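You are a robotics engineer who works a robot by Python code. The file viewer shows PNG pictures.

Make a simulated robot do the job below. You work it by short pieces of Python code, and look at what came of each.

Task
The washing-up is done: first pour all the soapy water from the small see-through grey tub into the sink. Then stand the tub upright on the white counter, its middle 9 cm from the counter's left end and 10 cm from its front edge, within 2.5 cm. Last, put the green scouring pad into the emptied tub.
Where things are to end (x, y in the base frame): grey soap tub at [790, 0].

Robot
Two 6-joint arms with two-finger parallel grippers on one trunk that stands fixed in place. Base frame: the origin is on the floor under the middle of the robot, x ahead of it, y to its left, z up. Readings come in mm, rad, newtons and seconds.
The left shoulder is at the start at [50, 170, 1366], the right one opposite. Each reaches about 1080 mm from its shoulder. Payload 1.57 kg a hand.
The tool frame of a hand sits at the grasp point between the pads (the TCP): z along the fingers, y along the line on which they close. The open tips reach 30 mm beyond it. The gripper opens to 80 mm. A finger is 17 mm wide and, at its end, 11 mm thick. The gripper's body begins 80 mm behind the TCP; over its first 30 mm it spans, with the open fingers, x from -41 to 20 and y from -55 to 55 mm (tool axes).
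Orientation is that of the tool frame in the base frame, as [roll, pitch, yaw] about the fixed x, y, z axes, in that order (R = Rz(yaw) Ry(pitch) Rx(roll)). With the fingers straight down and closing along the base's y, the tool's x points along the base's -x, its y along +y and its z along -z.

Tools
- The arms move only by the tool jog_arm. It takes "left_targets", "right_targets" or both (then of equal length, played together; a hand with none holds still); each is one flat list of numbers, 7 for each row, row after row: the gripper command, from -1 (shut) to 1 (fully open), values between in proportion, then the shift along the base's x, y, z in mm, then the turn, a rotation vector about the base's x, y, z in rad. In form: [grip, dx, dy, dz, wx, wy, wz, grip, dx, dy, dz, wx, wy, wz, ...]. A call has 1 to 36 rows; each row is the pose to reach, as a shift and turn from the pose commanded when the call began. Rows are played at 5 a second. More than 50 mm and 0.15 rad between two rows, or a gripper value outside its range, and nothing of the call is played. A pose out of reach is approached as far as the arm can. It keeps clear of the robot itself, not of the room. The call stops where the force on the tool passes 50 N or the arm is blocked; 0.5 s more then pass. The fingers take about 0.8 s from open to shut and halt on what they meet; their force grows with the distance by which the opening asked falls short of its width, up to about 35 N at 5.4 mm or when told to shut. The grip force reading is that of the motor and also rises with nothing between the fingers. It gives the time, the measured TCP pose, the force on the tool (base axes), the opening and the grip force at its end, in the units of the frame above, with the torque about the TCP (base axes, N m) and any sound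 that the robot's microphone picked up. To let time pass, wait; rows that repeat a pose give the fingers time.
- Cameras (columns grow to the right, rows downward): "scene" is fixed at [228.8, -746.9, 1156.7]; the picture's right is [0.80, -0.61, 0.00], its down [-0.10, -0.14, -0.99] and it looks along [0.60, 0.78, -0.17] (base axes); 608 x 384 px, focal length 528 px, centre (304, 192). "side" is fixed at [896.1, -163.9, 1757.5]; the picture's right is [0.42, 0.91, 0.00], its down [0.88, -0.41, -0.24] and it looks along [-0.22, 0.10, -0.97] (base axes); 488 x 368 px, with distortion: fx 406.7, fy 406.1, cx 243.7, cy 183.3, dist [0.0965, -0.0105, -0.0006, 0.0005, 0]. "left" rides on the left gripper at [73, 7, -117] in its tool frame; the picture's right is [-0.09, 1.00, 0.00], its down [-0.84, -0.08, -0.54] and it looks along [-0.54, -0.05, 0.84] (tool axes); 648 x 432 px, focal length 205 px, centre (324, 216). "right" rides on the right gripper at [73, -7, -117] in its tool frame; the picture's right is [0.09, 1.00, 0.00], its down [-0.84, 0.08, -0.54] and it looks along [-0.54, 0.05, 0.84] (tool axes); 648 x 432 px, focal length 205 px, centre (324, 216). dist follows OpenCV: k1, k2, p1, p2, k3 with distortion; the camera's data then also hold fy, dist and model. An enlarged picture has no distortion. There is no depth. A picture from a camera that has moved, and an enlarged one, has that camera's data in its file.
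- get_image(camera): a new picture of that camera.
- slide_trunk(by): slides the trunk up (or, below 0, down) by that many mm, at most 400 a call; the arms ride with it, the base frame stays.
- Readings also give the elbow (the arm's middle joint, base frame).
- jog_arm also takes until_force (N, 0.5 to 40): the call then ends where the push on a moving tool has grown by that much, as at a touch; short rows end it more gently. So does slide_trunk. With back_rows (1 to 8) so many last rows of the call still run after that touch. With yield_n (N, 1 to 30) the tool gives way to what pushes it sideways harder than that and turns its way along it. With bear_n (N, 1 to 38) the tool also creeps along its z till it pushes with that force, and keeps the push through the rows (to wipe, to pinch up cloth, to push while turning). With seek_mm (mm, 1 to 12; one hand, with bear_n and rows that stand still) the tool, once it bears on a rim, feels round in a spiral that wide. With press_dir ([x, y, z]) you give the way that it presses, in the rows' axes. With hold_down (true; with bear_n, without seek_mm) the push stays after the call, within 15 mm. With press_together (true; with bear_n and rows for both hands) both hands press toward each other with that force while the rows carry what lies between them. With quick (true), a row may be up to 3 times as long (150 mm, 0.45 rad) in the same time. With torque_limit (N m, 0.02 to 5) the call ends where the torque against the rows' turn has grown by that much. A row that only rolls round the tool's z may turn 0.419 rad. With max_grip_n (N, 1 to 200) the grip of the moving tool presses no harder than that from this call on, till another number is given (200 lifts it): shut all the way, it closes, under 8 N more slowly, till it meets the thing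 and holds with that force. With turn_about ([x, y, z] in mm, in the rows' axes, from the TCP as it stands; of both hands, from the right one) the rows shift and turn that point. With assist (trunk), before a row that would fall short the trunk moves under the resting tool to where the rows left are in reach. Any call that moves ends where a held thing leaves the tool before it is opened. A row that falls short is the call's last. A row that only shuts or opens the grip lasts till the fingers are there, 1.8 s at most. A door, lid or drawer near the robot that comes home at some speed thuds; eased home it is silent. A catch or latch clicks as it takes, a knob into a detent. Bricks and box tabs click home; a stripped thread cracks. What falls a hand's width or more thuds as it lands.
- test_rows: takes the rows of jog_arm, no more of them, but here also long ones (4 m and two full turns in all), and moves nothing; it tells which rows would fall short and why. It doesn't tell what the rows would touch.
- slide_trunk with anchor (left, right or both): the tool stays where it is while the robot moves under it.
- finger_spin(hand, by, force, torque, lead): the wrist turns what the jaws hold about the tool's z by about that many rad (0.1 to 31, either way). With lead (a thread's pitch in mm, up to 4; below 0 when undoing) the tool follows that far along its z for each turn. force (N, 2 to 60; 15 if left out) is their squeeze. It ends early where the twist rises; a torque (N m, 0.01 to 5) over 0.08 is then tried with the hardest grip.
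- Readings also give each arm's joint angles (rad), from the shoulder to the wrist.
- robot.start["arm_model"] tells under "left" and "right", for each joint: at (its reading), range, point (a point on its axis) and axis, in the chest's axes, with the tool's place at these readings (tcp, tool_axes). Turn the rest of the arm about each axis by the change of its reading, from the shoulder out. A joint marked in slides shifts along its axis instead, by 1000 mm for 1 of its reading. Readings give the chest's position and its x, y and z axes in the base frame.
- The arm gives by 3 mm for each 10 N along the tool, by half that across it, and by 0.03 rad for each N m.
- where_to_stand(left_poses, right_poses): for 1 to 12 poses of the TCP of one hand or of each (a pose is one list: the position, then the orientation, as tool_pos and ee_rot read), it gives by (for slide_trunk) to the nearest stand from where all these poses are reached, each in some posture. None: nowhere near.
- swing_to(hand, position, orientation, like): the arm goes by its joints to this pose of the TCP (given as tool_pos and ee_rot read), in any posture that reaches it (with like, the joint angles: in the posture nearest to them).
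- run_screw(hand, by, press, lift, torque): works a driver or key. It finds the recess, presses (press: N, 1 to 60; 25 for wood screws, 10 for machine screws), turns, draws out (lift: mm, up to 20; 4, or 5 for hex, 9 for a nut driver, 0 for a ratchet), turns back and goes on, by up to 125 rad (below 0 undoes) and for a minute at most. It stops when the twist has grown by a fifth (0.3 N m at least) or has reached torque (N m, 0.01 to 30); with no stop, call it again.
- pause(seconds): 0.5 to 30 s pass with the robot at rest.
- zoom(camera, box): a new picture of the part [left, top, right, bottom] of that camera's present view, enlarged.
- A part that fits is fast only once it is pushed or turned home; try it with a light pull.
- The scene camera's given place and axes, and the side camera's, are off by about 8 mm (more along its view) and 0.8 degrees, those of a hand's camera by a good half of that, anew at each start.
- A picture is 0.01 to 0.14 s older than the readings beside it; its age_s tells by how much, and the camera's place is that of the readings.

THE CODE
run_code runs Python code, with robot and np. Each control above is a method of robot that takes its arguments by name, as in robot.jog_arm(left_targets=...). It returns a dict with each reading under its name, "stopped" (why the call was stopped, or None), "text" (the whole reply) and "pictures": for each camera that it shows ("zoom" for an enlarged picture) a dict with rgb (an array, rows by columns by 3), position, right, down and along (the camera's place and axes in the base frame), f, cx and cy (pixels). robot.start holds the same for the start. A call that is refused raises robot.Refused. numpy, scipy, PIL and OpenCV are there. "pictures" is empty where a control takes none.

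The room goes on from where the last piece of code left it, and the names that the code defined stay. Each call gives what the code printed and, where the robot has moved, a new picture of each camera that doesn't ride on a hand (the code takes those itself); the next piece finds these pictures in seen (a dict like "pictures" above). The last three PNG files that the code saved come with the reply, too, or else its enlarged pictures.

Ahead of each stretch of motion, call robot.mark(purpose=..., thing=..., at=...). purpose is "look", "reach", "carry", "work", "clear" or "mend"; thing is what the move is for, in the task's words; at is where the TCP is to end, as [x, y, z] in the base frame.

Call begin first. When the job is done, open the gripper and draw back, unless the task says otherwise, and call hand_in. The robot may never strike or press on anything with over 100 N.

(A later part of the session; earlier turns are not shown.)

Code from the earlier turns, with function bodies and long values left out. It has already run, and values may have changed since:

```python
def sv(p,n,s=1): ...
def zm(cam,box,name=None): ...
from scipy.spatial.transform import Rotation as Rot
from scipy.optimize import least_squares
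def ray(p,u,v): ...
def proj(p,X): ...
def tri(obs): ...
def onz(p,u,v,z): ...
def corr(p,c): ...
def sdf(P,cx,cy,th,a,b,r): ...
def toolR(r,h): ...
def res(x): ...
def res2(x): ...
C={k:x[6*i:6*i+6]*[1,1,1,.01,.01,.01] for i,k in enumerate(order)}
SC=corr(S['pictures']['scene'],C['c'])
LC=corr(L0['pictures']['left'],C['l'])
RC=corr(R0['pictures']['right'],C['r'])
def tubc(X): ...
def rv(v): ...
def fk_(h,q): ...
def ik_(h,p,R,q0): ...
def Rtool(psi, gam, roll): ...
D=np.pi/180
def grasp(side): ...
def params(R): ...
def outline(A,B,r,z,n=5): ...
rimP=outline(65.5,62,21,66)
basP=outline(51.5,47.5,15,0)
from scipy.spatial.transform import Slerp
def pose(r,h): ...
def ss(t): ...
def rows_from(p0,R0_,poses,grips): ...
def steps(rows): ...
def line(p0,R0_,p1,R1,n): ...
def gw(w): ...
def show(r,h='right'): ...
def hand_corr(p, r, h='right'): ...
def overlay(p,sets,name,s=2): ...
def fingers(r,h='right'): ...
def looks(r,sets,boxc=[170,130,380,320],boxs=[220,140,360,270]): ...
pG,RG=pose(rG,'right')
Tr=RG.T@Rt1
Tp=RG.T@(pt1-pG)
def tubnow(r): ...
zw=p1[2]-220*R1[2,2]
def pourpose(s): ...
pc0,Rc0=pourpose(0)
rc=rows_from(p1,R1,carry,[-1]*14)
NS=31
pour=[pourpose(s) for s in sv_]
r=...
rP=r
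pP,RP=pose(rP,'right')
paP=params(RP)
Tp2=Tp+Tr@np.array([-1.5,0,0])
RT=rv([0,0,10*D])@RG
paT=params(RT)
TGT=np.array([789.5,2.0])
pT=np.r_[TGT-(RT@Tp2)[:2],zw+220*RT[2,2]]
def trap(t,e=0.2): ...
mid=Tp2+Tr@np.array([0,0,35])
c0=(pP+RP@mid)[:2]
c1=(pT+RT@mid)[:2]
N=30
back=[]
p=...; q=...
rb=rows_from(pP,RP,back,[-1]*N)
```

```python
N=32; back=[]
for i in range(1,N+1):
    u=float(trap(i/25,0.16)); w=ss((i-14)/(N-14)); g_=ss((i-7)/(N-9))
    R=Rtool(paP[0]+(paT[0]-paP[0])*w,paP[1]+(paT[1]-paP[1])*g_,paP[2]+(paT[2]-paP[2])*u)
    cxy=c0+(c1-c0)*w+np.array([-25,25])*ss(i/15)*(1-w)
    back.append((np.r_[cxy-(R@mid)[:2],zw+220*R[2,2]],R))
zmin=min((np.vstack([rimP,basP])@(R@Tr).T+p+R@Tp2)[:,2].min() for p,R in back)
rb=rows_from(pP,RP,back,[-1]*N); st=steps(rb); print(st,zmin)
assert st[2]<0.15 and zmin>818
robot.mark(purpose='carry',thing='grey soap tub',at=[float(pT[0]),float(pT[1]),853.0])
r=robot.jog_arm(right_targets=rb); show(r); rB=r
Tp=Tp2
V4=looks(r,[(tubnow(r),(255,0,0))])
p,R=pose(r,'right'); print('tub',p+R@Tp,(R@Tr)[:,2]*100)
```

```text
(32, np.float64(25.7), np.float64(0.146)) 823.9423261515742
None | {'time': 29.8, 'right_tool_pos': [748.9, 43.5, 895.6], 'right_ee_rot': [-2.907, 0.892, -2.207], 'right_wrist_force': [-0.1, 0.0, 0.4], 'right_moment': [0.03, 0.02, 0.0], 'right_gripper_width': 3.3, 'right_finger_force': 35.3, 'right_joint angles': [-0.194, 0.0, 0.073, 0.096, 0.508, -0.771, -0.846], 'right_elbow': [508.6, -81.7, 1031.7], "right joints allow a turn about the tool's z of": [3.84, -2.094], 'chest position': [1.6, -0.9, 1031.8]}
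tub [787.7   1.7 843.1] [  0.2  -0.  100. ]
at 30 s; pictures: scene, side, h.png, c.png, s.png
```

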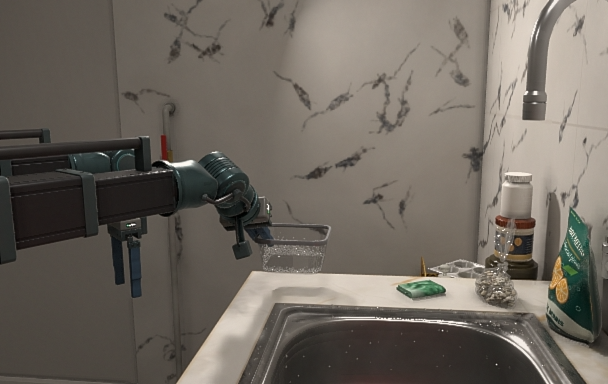

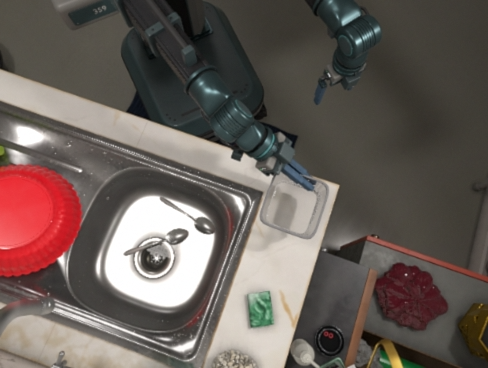

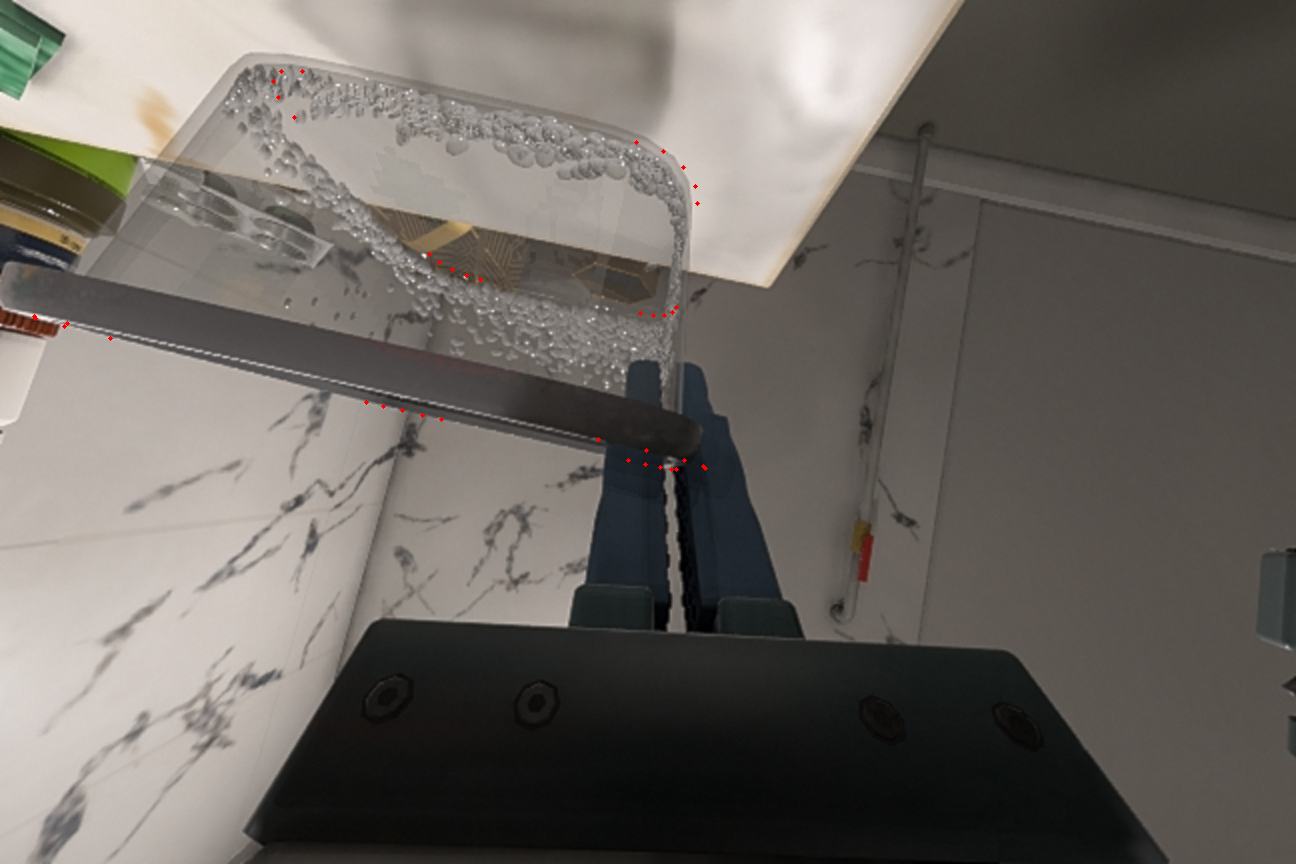

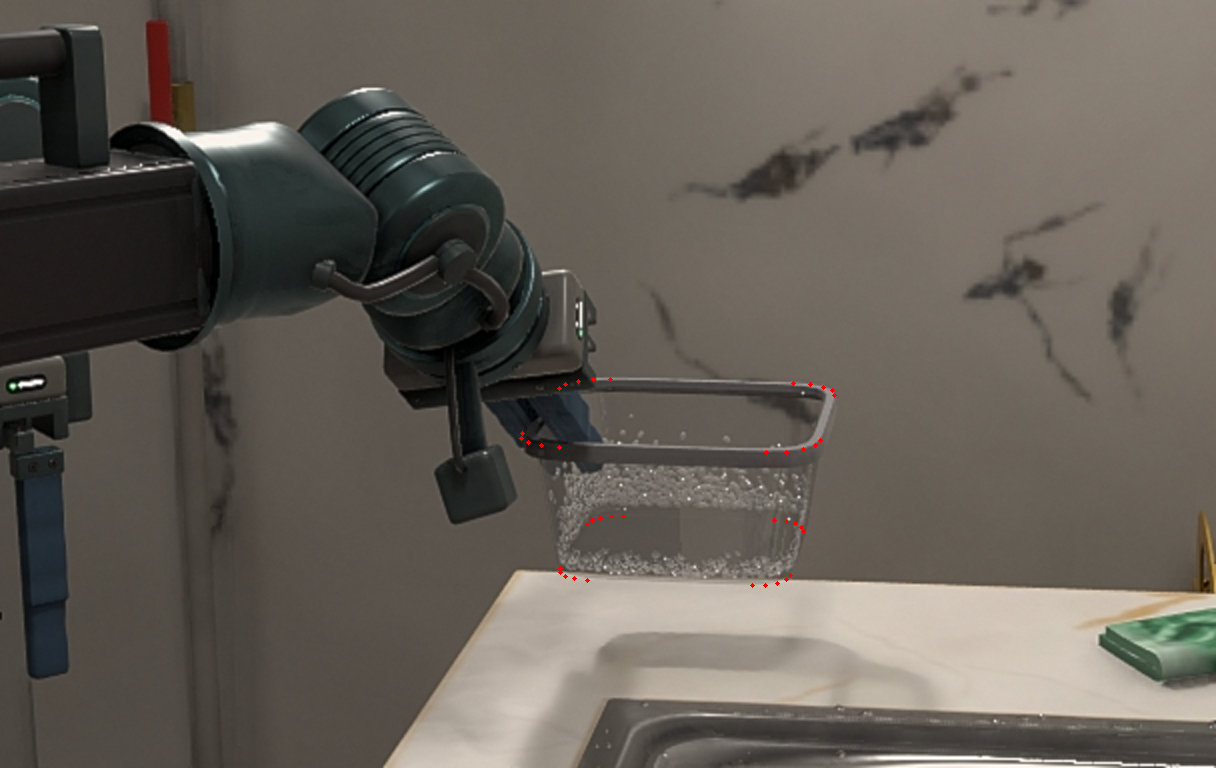

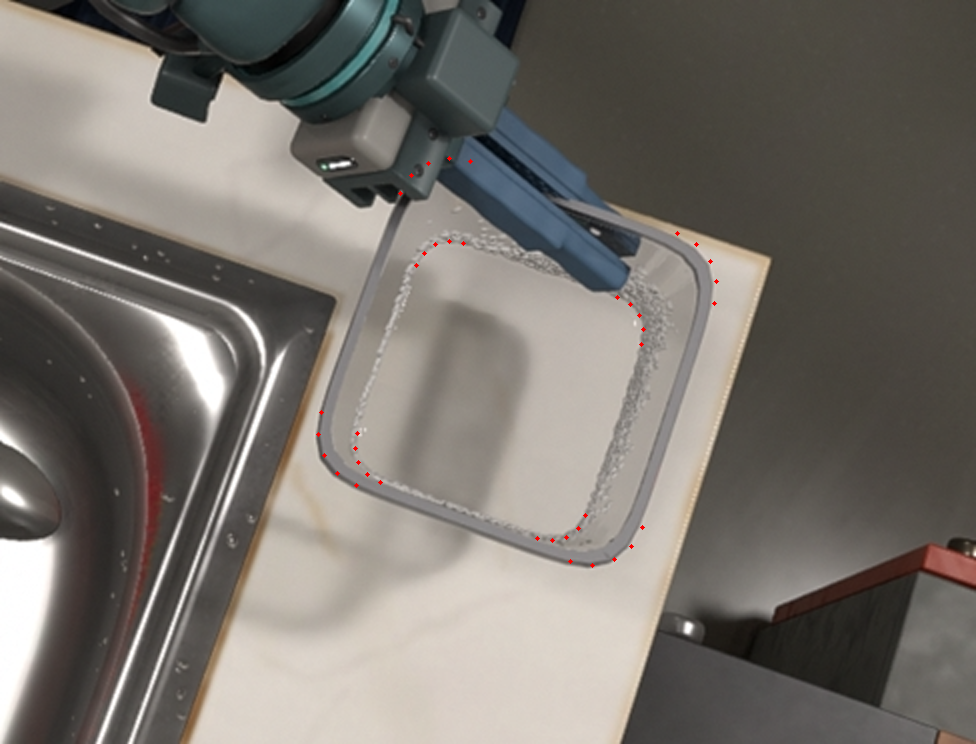

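```python
r=robot.slide_trunk(by=-44,until_force=4); show(r); rD=r
V5=looks(r,[(tubnow(r),(255,0,0))])
p,R=pose(r,'right'); print('tub',p+R@Tp)
```

```text
None | {'time': 33.2, 'right_tool_pos': [751.0, 42.2, 852.5], 'right_ee_rot': [-2.907, 0.893, -2.206], 'right_wrist_force': [-0.3, -0.1, 0.6], 'right_moment': [0.0, -0.06, 0.0], 'right_gripper_width': 3.3, 'right_finger_force': 35.1, 'right_joint angles': [-0.194, 0.0, 0.073, 0.096, 0.506, -0.771, -0.846], 'right_elbow': [510.9, -79.3, 988.2], 'chest position': [-0.2, 0.2, 987.5]}
tub [789.8   0.4 800. ]
at 33 s; pictures: scene, side, h.png, c.png, s.png
```

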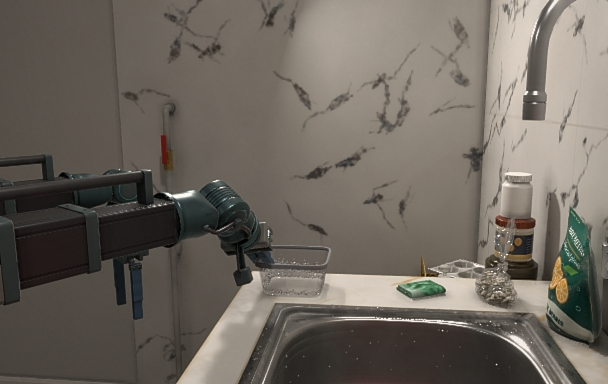

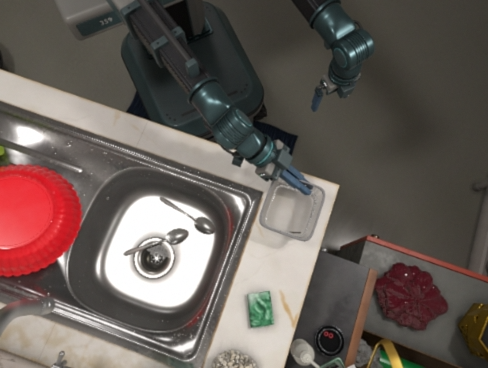

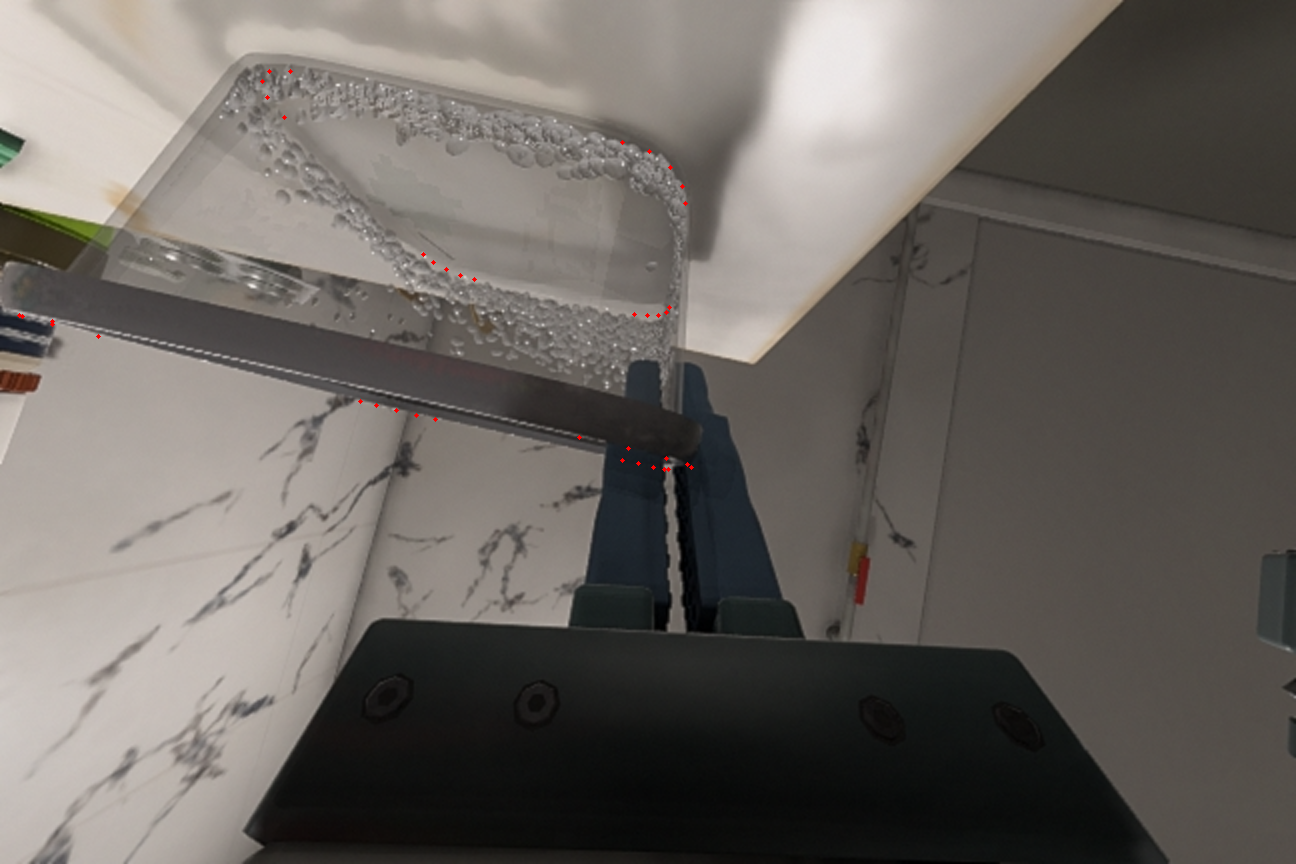

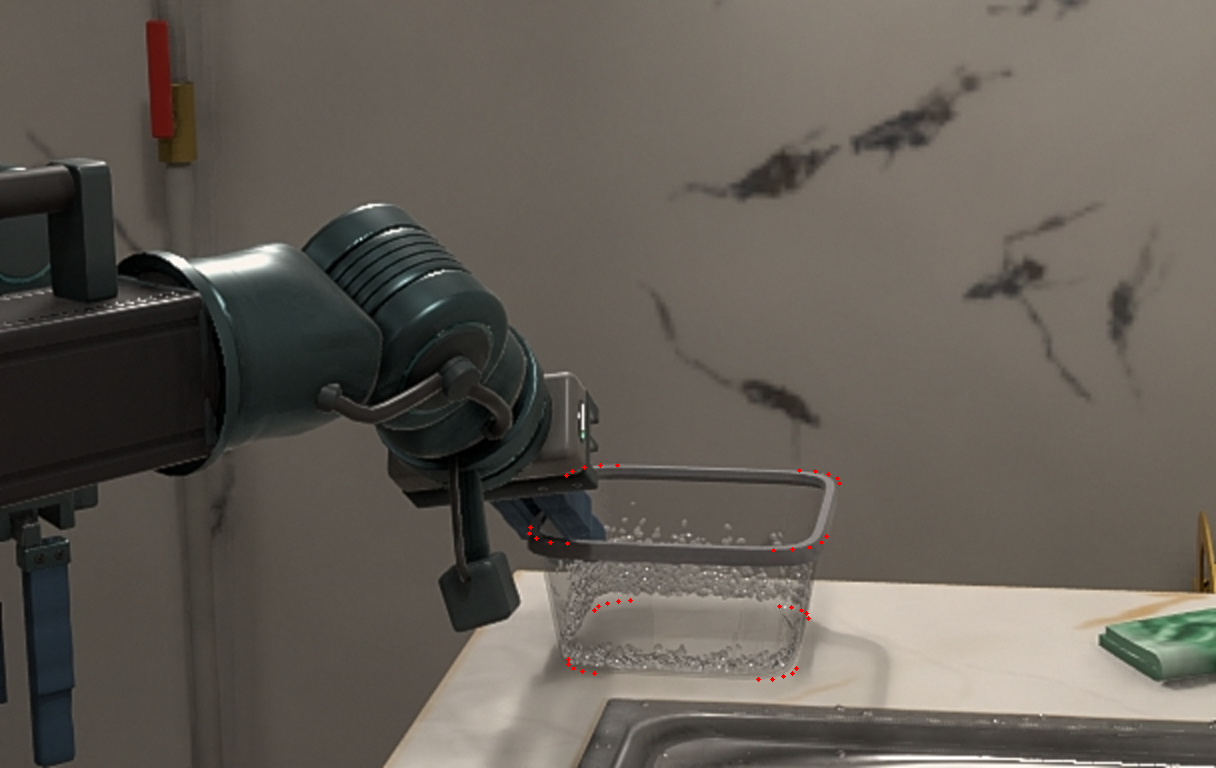

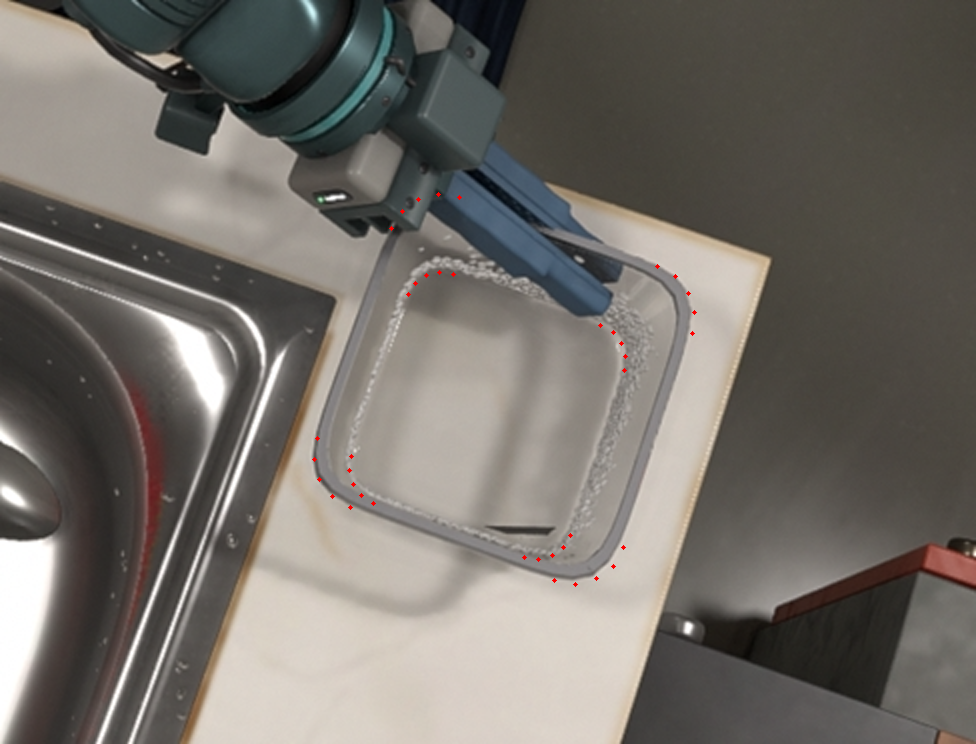

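```python
robot.mark(purpose='clear',thing='grey soap tub',at=[751.0,42.0,968.0])
r=robot.jog_arm(right_targets=[gw(40),0,0,0,0,0,0]); show(r)
if r['right_gripper_width']>30:
    r=robot.slide_trunk(by=115); show(r)
rC=r
padc=np.array([958.5,-158.,800]); pth=-18*D
pu=np.array([np.cos(pth),np.sin(pth),0]); pv=np.array([-np.sin(pth),np.cos(pth),0])
padW=np.array([padc+sa*35.5*pu+sb*26.5*pv+[0,0,z] for sa in(1,-1) for sb in(1,-1) for z in(0,11)])
tubF=tubnow(rD)
V6=looks(r,[(tubF,(255,0,0)),(padW,(255,0,255))],boxc=[240,200,540,340],boxs=[200,160,360,368])
print('bag',tri([(LC,355/2,475/2),(RC,703/2,488/2),(SC,992/2,575/2)]),'knot',tri([(LC,335/2,555/2),(SC,1018/2,440/2),(RC,718/2,560/2)]))
```

```text
None | {'time': 34.0, 'right_tool_pos': [750.6, 42.3, 852.1], 'right_ee_rot': [-2.907, 0.889, -2.208], 'right_wrist_force': [-0.1, -0.5, 0.2], 'right_mean force': [0.25, -0.05, -0.17], 'right_moment': [-0.02, 0.03, -0.03], 'right_gripper_width': 39.6, 'right_finger_force': 0.1, 'right_joint angles': [-0.194, 0.0, 0.073, 0.096, 0.504, -0.775, -0.845], 'right_elbow': [510.9, -79.3, 988.2], "right joints allow a turn about the tool's z of": [3.84, -2.094], 'chest position': [-0.1, 0.2, 987.5]}
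None | {'time': 35.9, 'right_tool_pos': [749.0, 42.4, 966.9], 'right_ee_rot': [-2.905, 0.89, -2.206], 'right_wrist_force': [0.6, 0.2, -0.4], 'right_moment': [0.03, -0.03, 0.01], 'right_gripper_width': 39.6, 'right_finger_force': 0.2, 'right_joint angles': [-0.194, 0.0, 0.073, 0.094, 0.506, -0.773, -0.845], 'right_elbow': [508.8, -82.9, 1103.7], 'chest position': [1.7, -0.3, 1103.8]}
bag (array([1037. , -260. ,  817.6]), [1.7, 1.8, 1.5]) knot (array([1078.4, -246.4,  921.1]), [5.5, 12.3, 10.6])
at 36 s; pictures: scene, side, h.png, c.png, s.png
```

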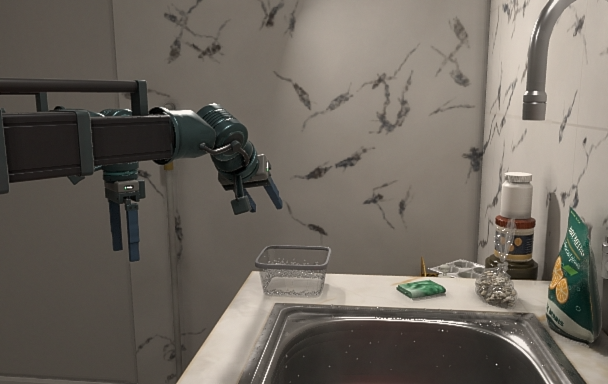

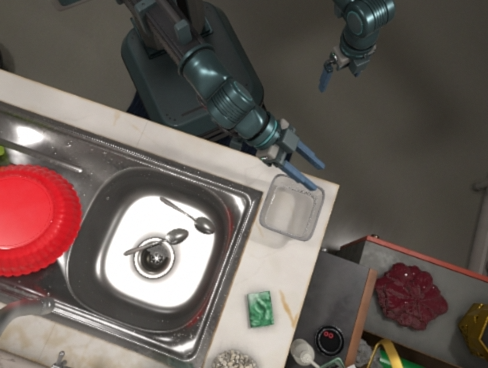

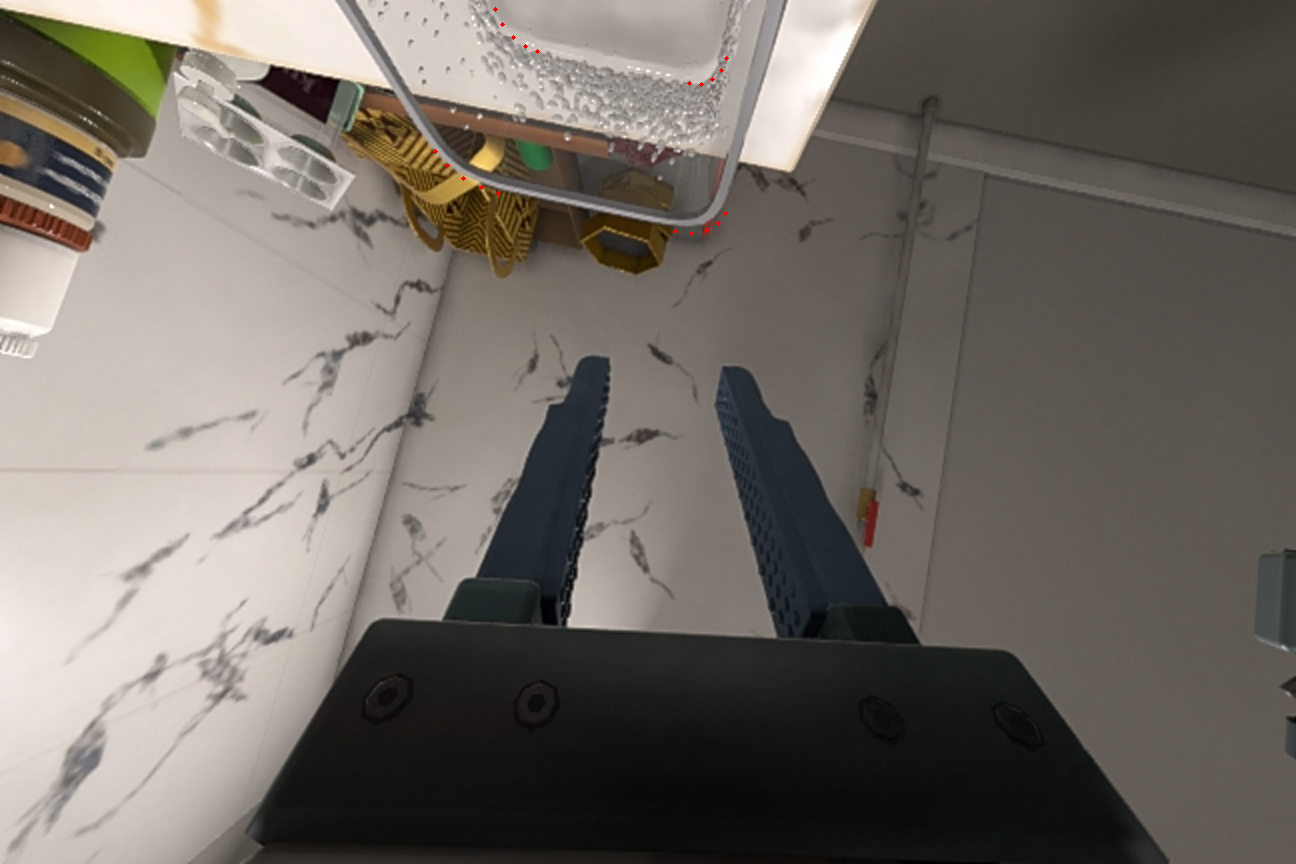

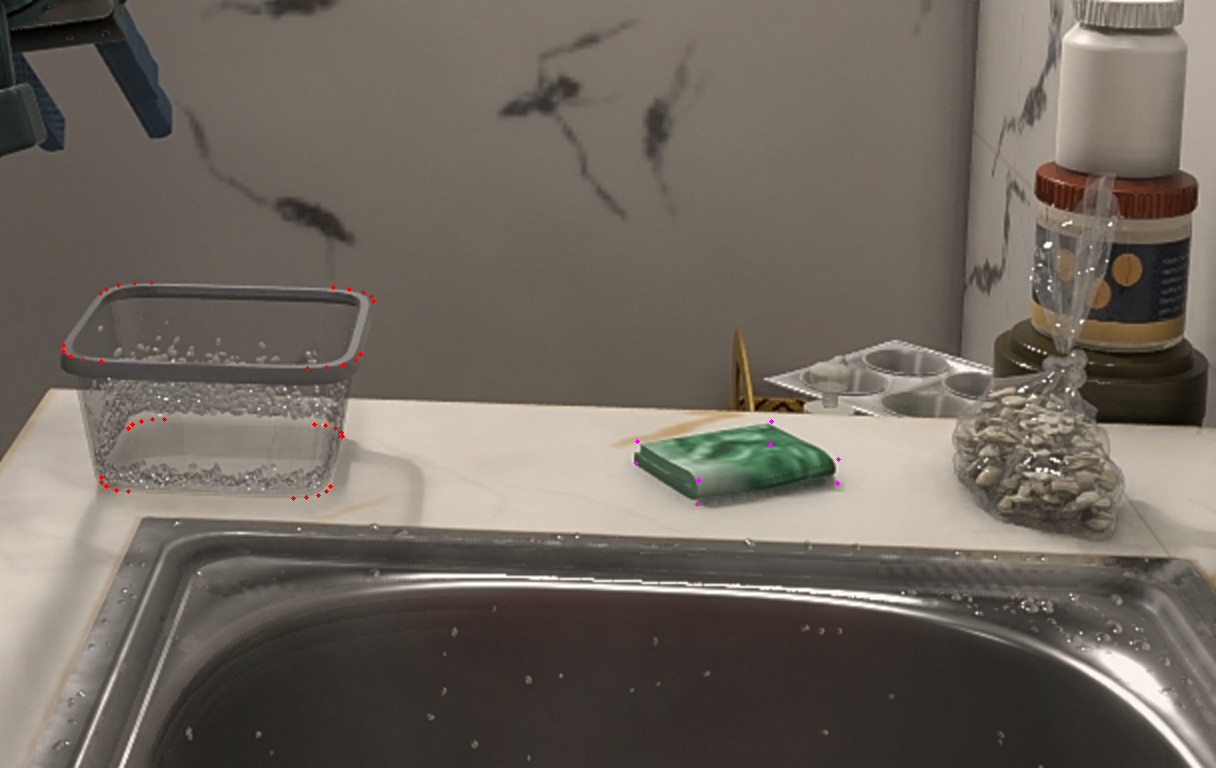

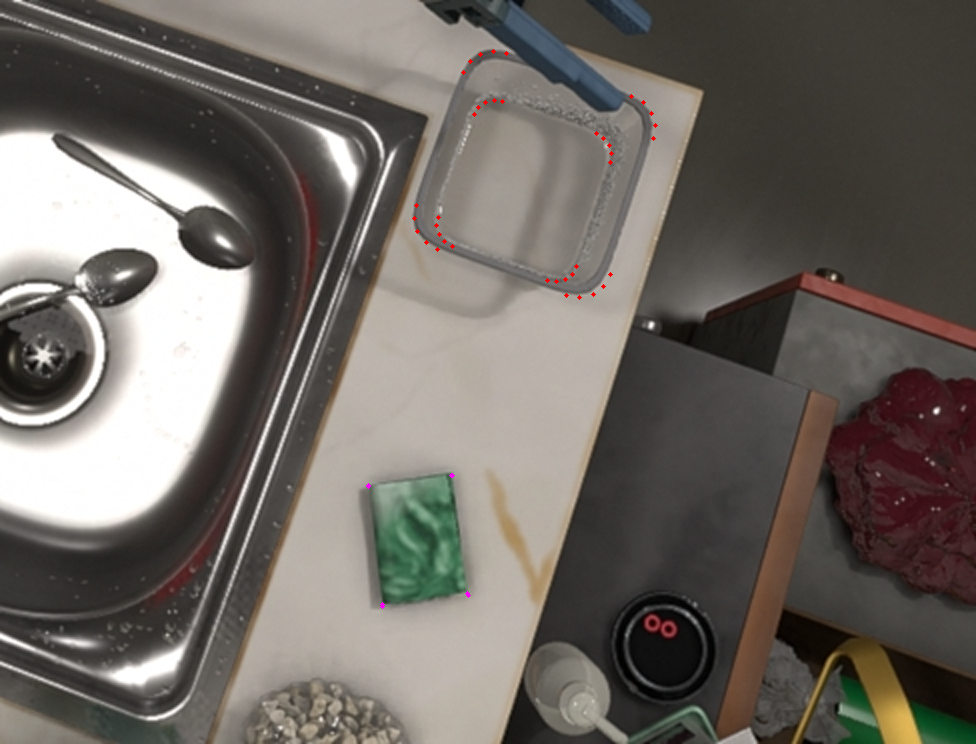

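```python
pC,RCl=pose(rC,'right'); zw2=pC[2]-220*RCl[2,2]
Rp=Rtool(pth,10*D,0); pp=padc-25*Rp[:,2]+[1,0,0]; pp[2]=zw2+220*Rp[2,2]
n=13; path=[(np.r_[p[:2],zw2+220*R[2,2]],R) for p,R in line(pC,RCl,pp,Rp,n)]
ok=True
for p,R in path:
    pts=np.array([p+R@[sx*9,sy*52,30] for sx in(1,-1) for sy in(1,-1)]+[p+R@[103,-7,-105]])
    near=np.linalg.norm(pts[:,:2]-[789,1],axis=1)<100
    zz=pts[near,2].min() if near.any() else 999
    ok&=zz>880; print(p,round(zz),round(pts[:,2].min()))
rp=rows_from(pC,RCl,path,[gw(40)+(gw(76)-gw(40))*ss(i/8) for i in range(1,n+1)]); print(steps(rp))
t=robot.test_rows(right_targets=rp)['text']; print(t)
assert ok and 'every row' in t
robot.mark(purpose='reach',thing='green scouring pad',at=[float(pp[0]),float(pp[1]),833.0])
r=robot.jog_arm(right_targets=rp); show(r); rQ=r
V7=looks(r,[(padW,(255,0,255)),(fingers(r),(0,255,0))],boxc=[350,180,520,320],boxs=[200,240,330,368])
```

```text
[752.5  39.  965. ] 947 932
[762.2  29.7 959.8] 928 928
[776.9  15.5 951.9] 921 921
[795.6  -2.5 942.1] 912 912
[817.1 -23.3 931.3] 902 902
[840.3 -45.7 920.3] 891 890
[864.1 -68.6 910.1] 881 878
[887.3 -91.  901.5] 999 868
[ 908.8 -111.7  894.7] 999 861
[ 927.5 -129.7  889.9] 999 857
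[ 942.2 -144.   886.9] 999 855
[ 951.9 -153.3  885.3] 999 854
[ 955.4 -156.7  884.9] 999 854
(13, np.float64(34.5), np.float64(0.152))
every row is in reach
Traceback (most recent call last):
  File "code25", line 14, in <module>
    r=robot.jog_arm(right_targets=rp); show(r); rQ=r
Refused: row 7 steps farther than a row can; nothing moved
at 36 s; pictures: scene, side
```

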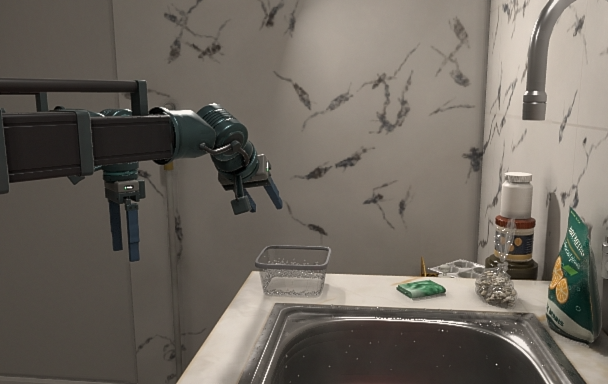

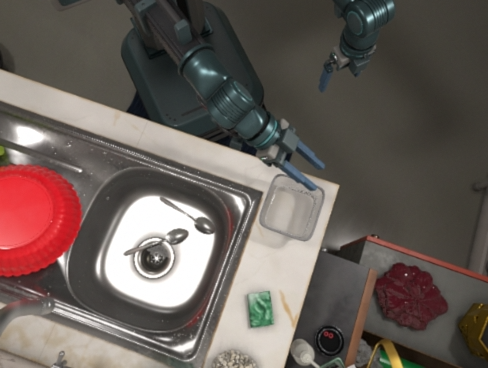

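```python
n=15; sl=Slerp([0,1],Rot.from_matrix([RCl,Rp])); path=[]
for i in range(1,n+1):
    R=sl(float(trap((i-1.5)/(n-1.5),0.25))).as_matrix(); p=pC+(pp-pC)*ss(i/n); p[2]=zw2+220*R[2,2]; path.append((p,R))
rp=rows_from(pC,RCl,path,[gw(40)+(gw(76)-gw(40))*ss(i/9) for i in range(1,n+1)]); st=steps(rp); print(st)
zz=999
for p,R in path:
    pts=np.array([p+R@[sx*9,sy*52,30] for sx in(1,-1) for sy in(1,-1)]+[p+R@[103,-7,-105]])
    near=np.linalg.norm(pts[:,:2]-[789,1],axis=1)<100
    if near.any(): zz=min(zz,pts[near,2].min())
t=robot.test_rows(right_targets=rp)['text']; print(t,zz)
assert zz>880 and 'every row' in t and st[2]<.15
robot.mark(purpose='reach',thing='green scouring pad',at=[float(pp[0]),float(pp[1]),833.0])
r=robot.jog_arm(right_targets=rp); show(r); rQ=r
V7=looks(r,[(padW,(255,0,255)),(fingers(r),(0,255,0))],boxc=[350,180,520,320],boxs=[200,240,330,368])
```

```text
(15, np.float64(30.1), np.float64(0.131))
every row is in reach 880.0373495650427
None | {'time': 39.7, 'right_tool_pos': [955.0, -155.5, 885.0], 'right_ee_rot': [3.137, 0.181, 2.824], 'right_wrist_force': [0.3, -0.4, -0.7], 'right_moment': [0.02, 0.01, 0.05], 'right_gripper_width': 76.3, 'right_finger_force': 0.1, 'right_joint angles': [-0.03, 0.0, 0.229, 0.237, -0.059, -1.398, 0.353], 'right_elbow': [814.4, -143.8, 1104.2], "right joints allow a turn about the tool's z of": [2.618, -3.316], 'chest position': [2.1, -0.4, 1103.8]}
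at 40 s; pictures: scene, side, h.png, c.png, s.png
```

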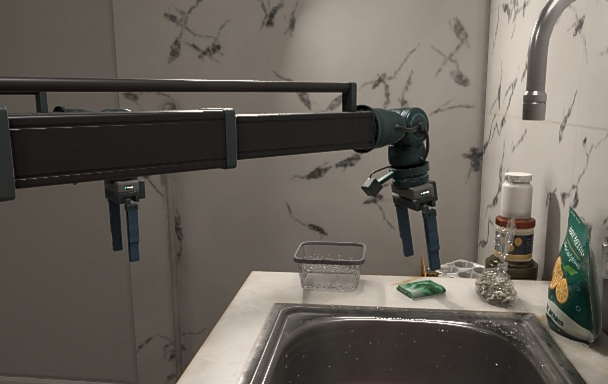

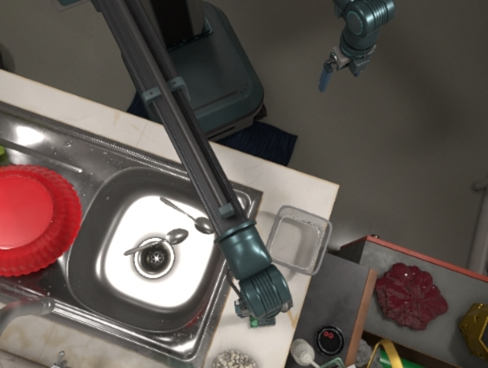

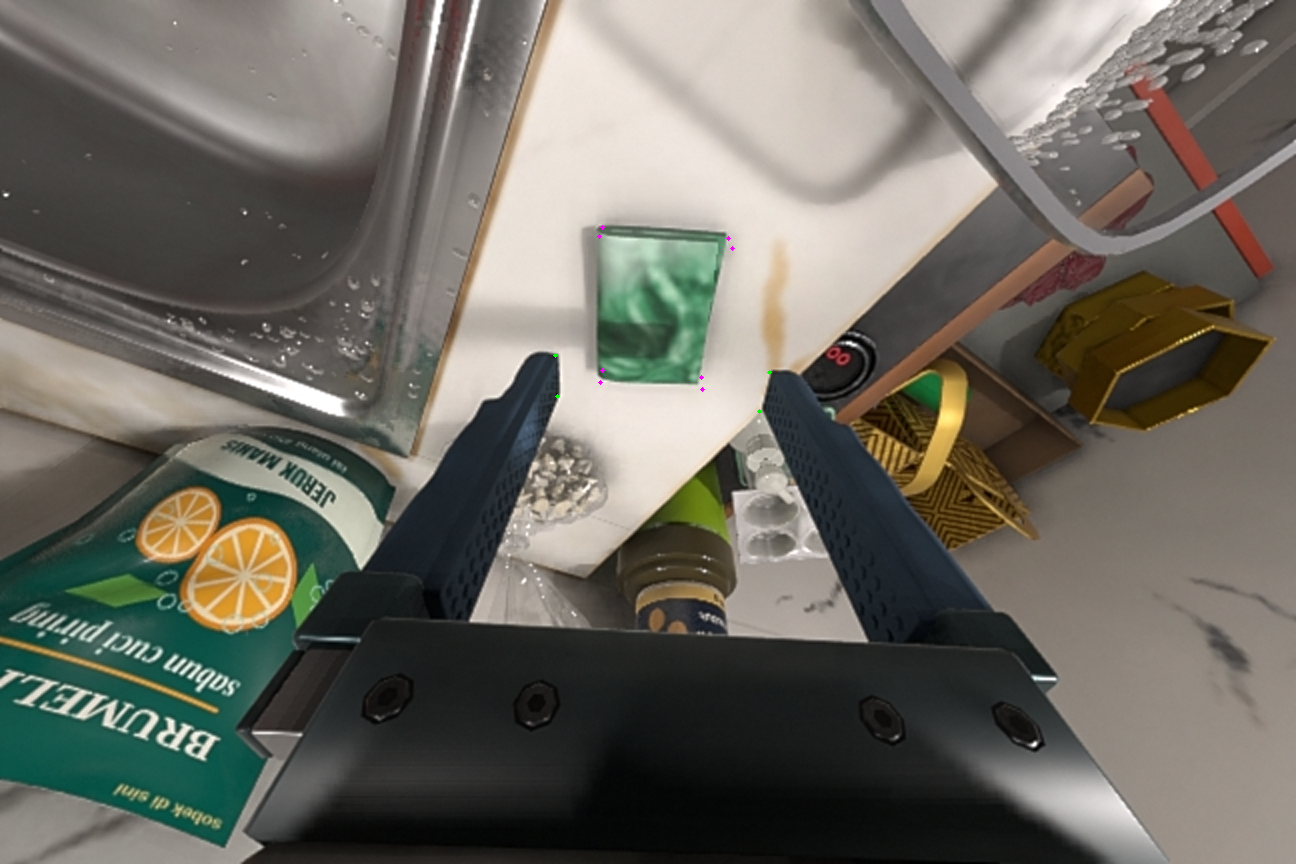

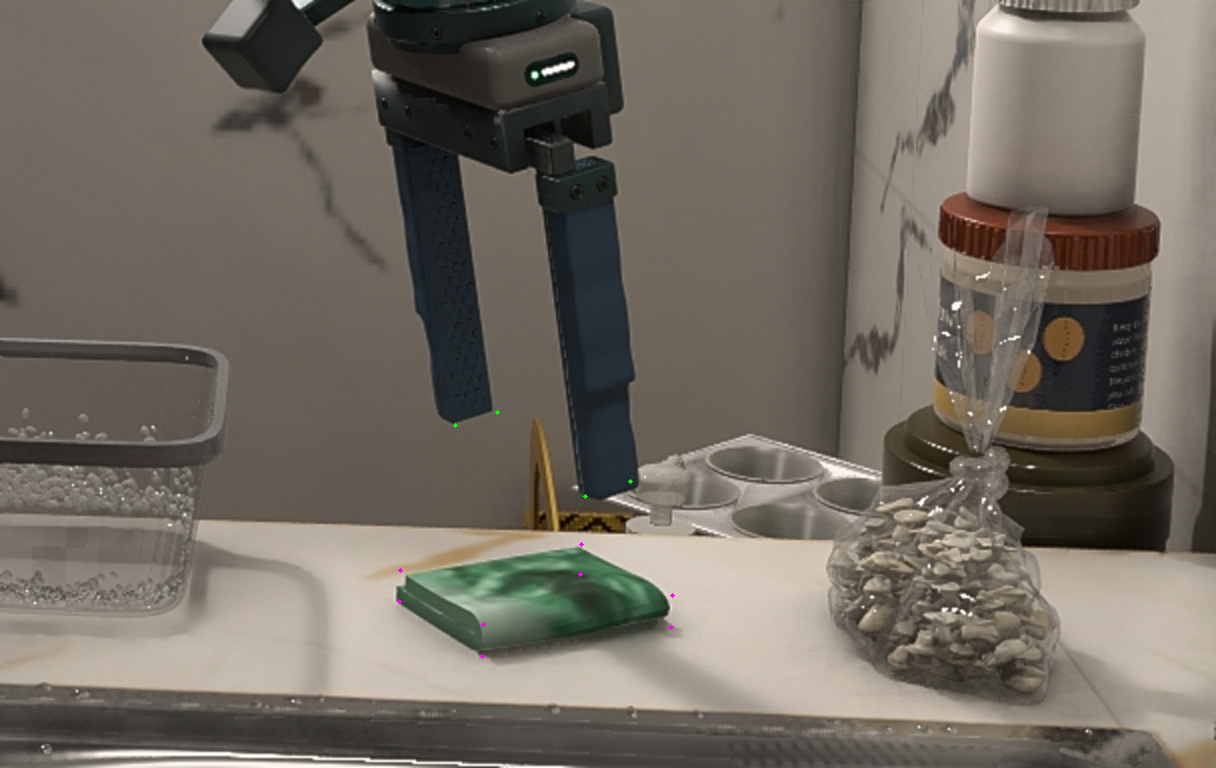

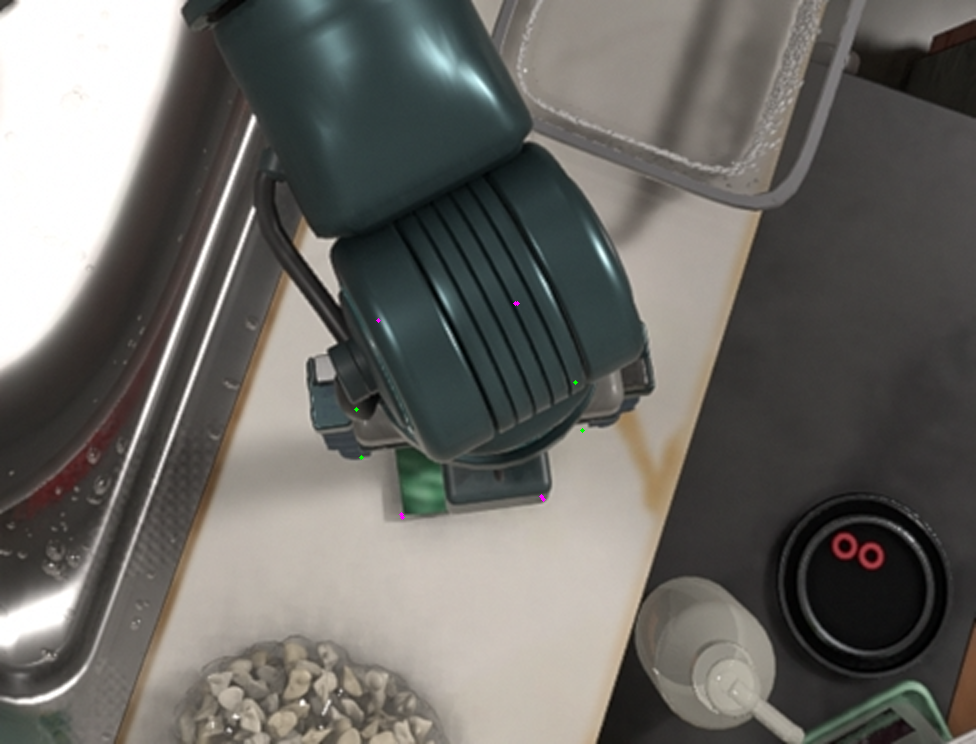

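```python
print(rQ['text'])
Ps=corr(robot.zoom(camera='side',box=[250,190,350,290])['pictures']['zoom'],C['s']); sv(Ps,'s.png',2)
Pc=corr(robot.zoom(camera='scene',box=[275,220,385,310])['pictures']['zoom'],C['c']); sv(Pc,'c.png',2)
g=robot.get_image(camera='left'); Pl=hand_corr(g['pictures']['left'],rQ,'left'); sv(Pl,'h.png',2)
```

```text
time: 39.7
left_tool_pos: [558.9, 240.4, 880.7]
left_ee_rot: [-3.141, -0.002, -3.141]
left_wrist_force: [-0.7, 0.0, 0.1]
left_moment: [0.01, -0.01, -0.01]
left_gripper_width: 79.9
left_finger_force: 0.1
left_joint angles: [0.134, 0.0, 0.037, 0.077, 0.0, -1.571, -0.134]
left_elbow: [457.5, 226.0, 1102.8]
right_tool_pos: [955.0, -155.5, 885.0]
right_ee_rot: [3.137, 0.181, 2.824]
right_wrist_force: [0.3, -0.4, -0.7]
right_moment: [0.02, 0.01, 0.05]
right_gripper_width: 76.3
right_finger_force: 0.1
right_joint angles: [-0.03, 0.0, 0.229, 0.237, -0.059, -1.398, 0.353]
right_elbow: [814.4, -143.8, 1104.2]
right joints allow a turn about the tool's z of: [2.618, -3.316]
trunk travel left (down, up): [-608.0, 362.0]
chest position: [2.1, -0.4, 1103.8]
chest axes: [[1.0, 0.0, -0.0016], [0.0, 1.0, -0.0001], [0.0016, 0.0001, 1.0]]
at 40 s; pictures: s.png, c.png, h.png
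```

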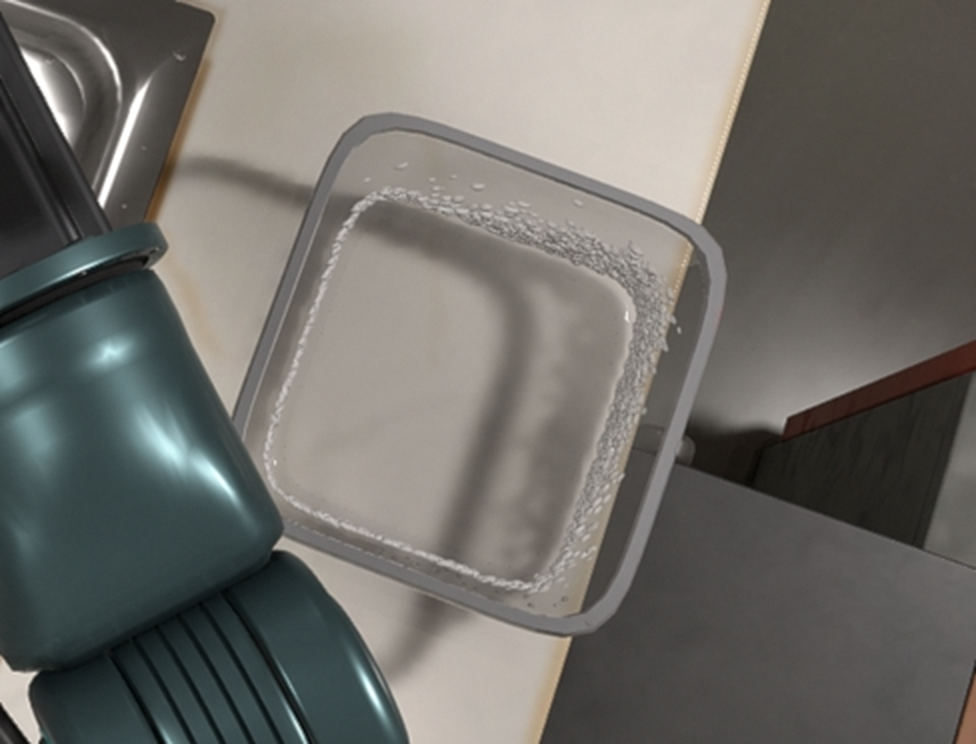

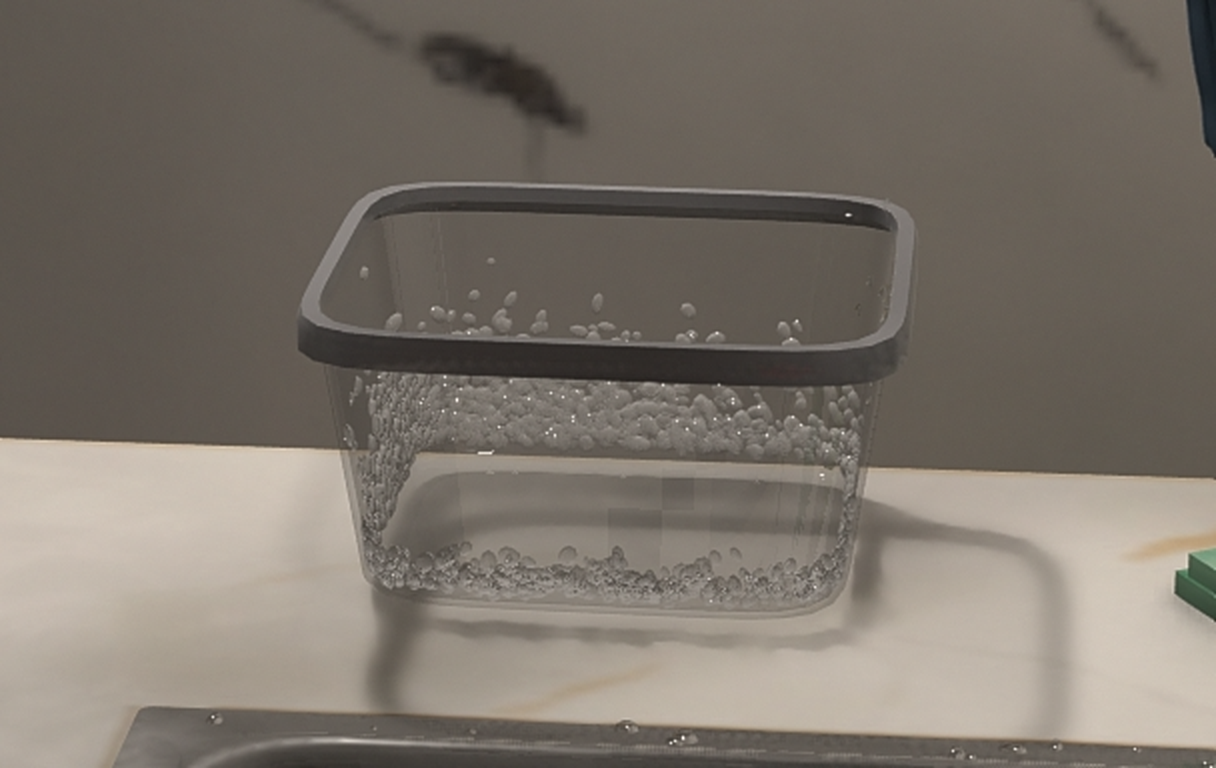

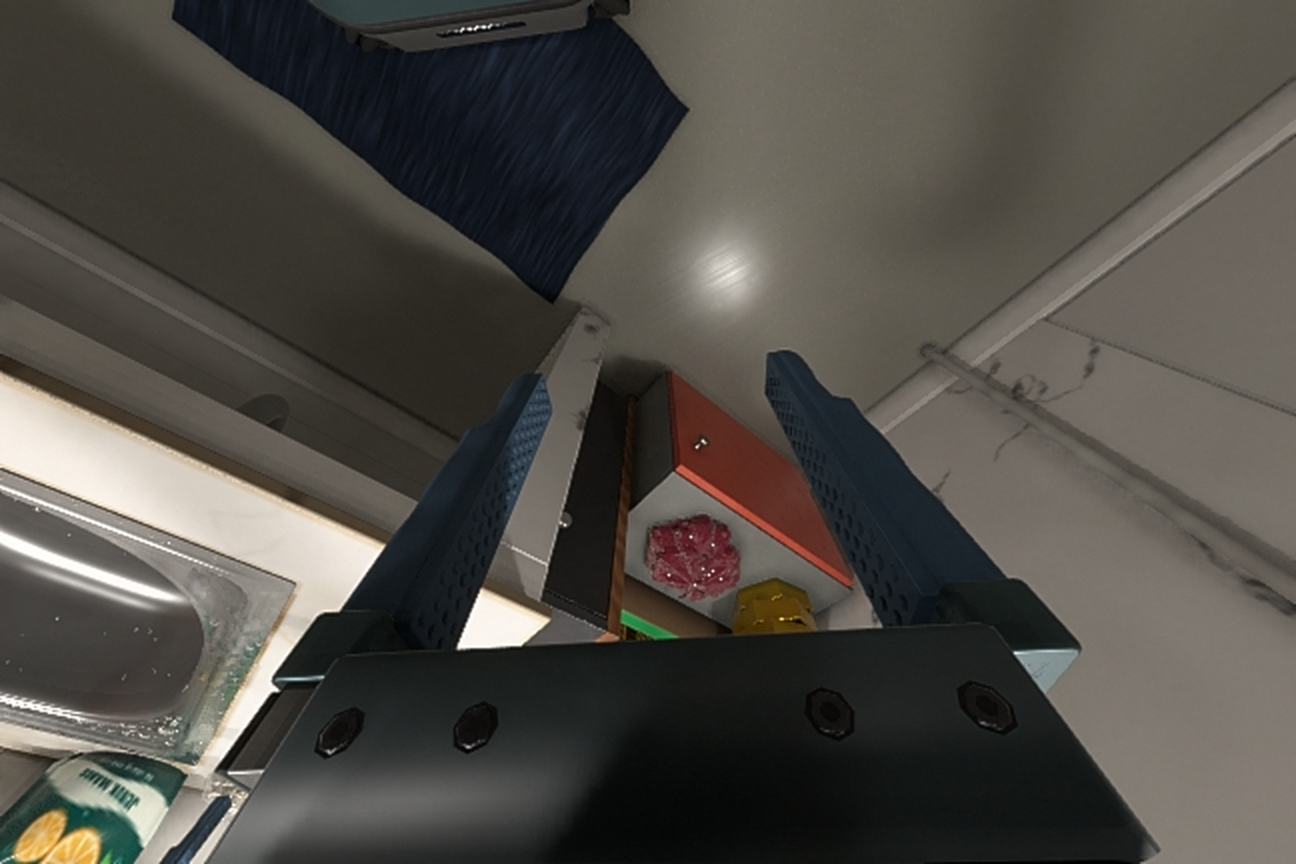

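```python
rs_=np.array([(360,120),(390,112),(420,117),(550,165),(690,218),(712,236),(725,265),(724,305),(690,440),(640,580),(620,612),(595,632),(345,135),(290,260),(245,385)])/2
rc_=np.array([(380,190),(420,182),(500,181),(700,189),(860,195),(895,203),(912,220),(916,260),(340,225),(310,285)])/2
rci=np.array([(322,305),(345,325),(380,333),(600,341),(820,345),(860,340)])/2   # inner top edge, near side
def fit6(obs,x0):
    def f(x):
        R=rv([x[3],x[4],0])@rv([0,0,x[5]]); o=x[:3]; out=[]
        for p,pts,(A,B,rr_),wt in obs:
            P=[]
            for u,v in pts:
                c,d=ray(p,u,v); c=R.T@(c-o); d=R.T@d; P.append(c+d*(0-c[2])/d[2])
            out+=list(sdf(np.array(P),0,0,0,A,B,rr_)/wt)
        return np.array(out)
    s=least_squares(f,x0,loss='soft_l1'); return s.x,f(s.x)
x6,e=fit6([(Ps,rs_,(64.9,61.6,21.3),.7),(Pc,rc_,(64.9,61.6,21.3),1.5),(Pc,rci,(60,56.3,16),1.5)],[850,-30,866,0,0,-45*D])
print(x6[:3],x6[3:]/D,e)
g=robot.get_image(camera='right'); print(g.get('time'),g['text'])
p=robot.zoom(camera='scene',box=[275,220,385,310])['pictures']['zoom']; sv(p,'c.png',2)
print(np.abs(p['rgb'].astype(float)-Pc['rgb']).mean())
p=robot.zoom(camera='right',box=[400,0,648,165])['pictures']['zoom']; sv(p,'h.png',2)
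```

```text
[859.6 -19.9 865. ] [  0.2  -0.1 -45.5] [ 1.   0.7  0.3  0.  -0.3  0.1 -0.4 -0.1  3.7  1.9  0.4  0.7 -0.2  1.2
  1.2 -0.7  0.   0.9 -0.5 -0.2  0.1 -0.1  0.9  0.2  0.1  0.1 -0.7  0.4
  0.7 -0.4 -0.1]
None taken
0.7993392498172515
at 40 s; pictures: c.png, h.png
```

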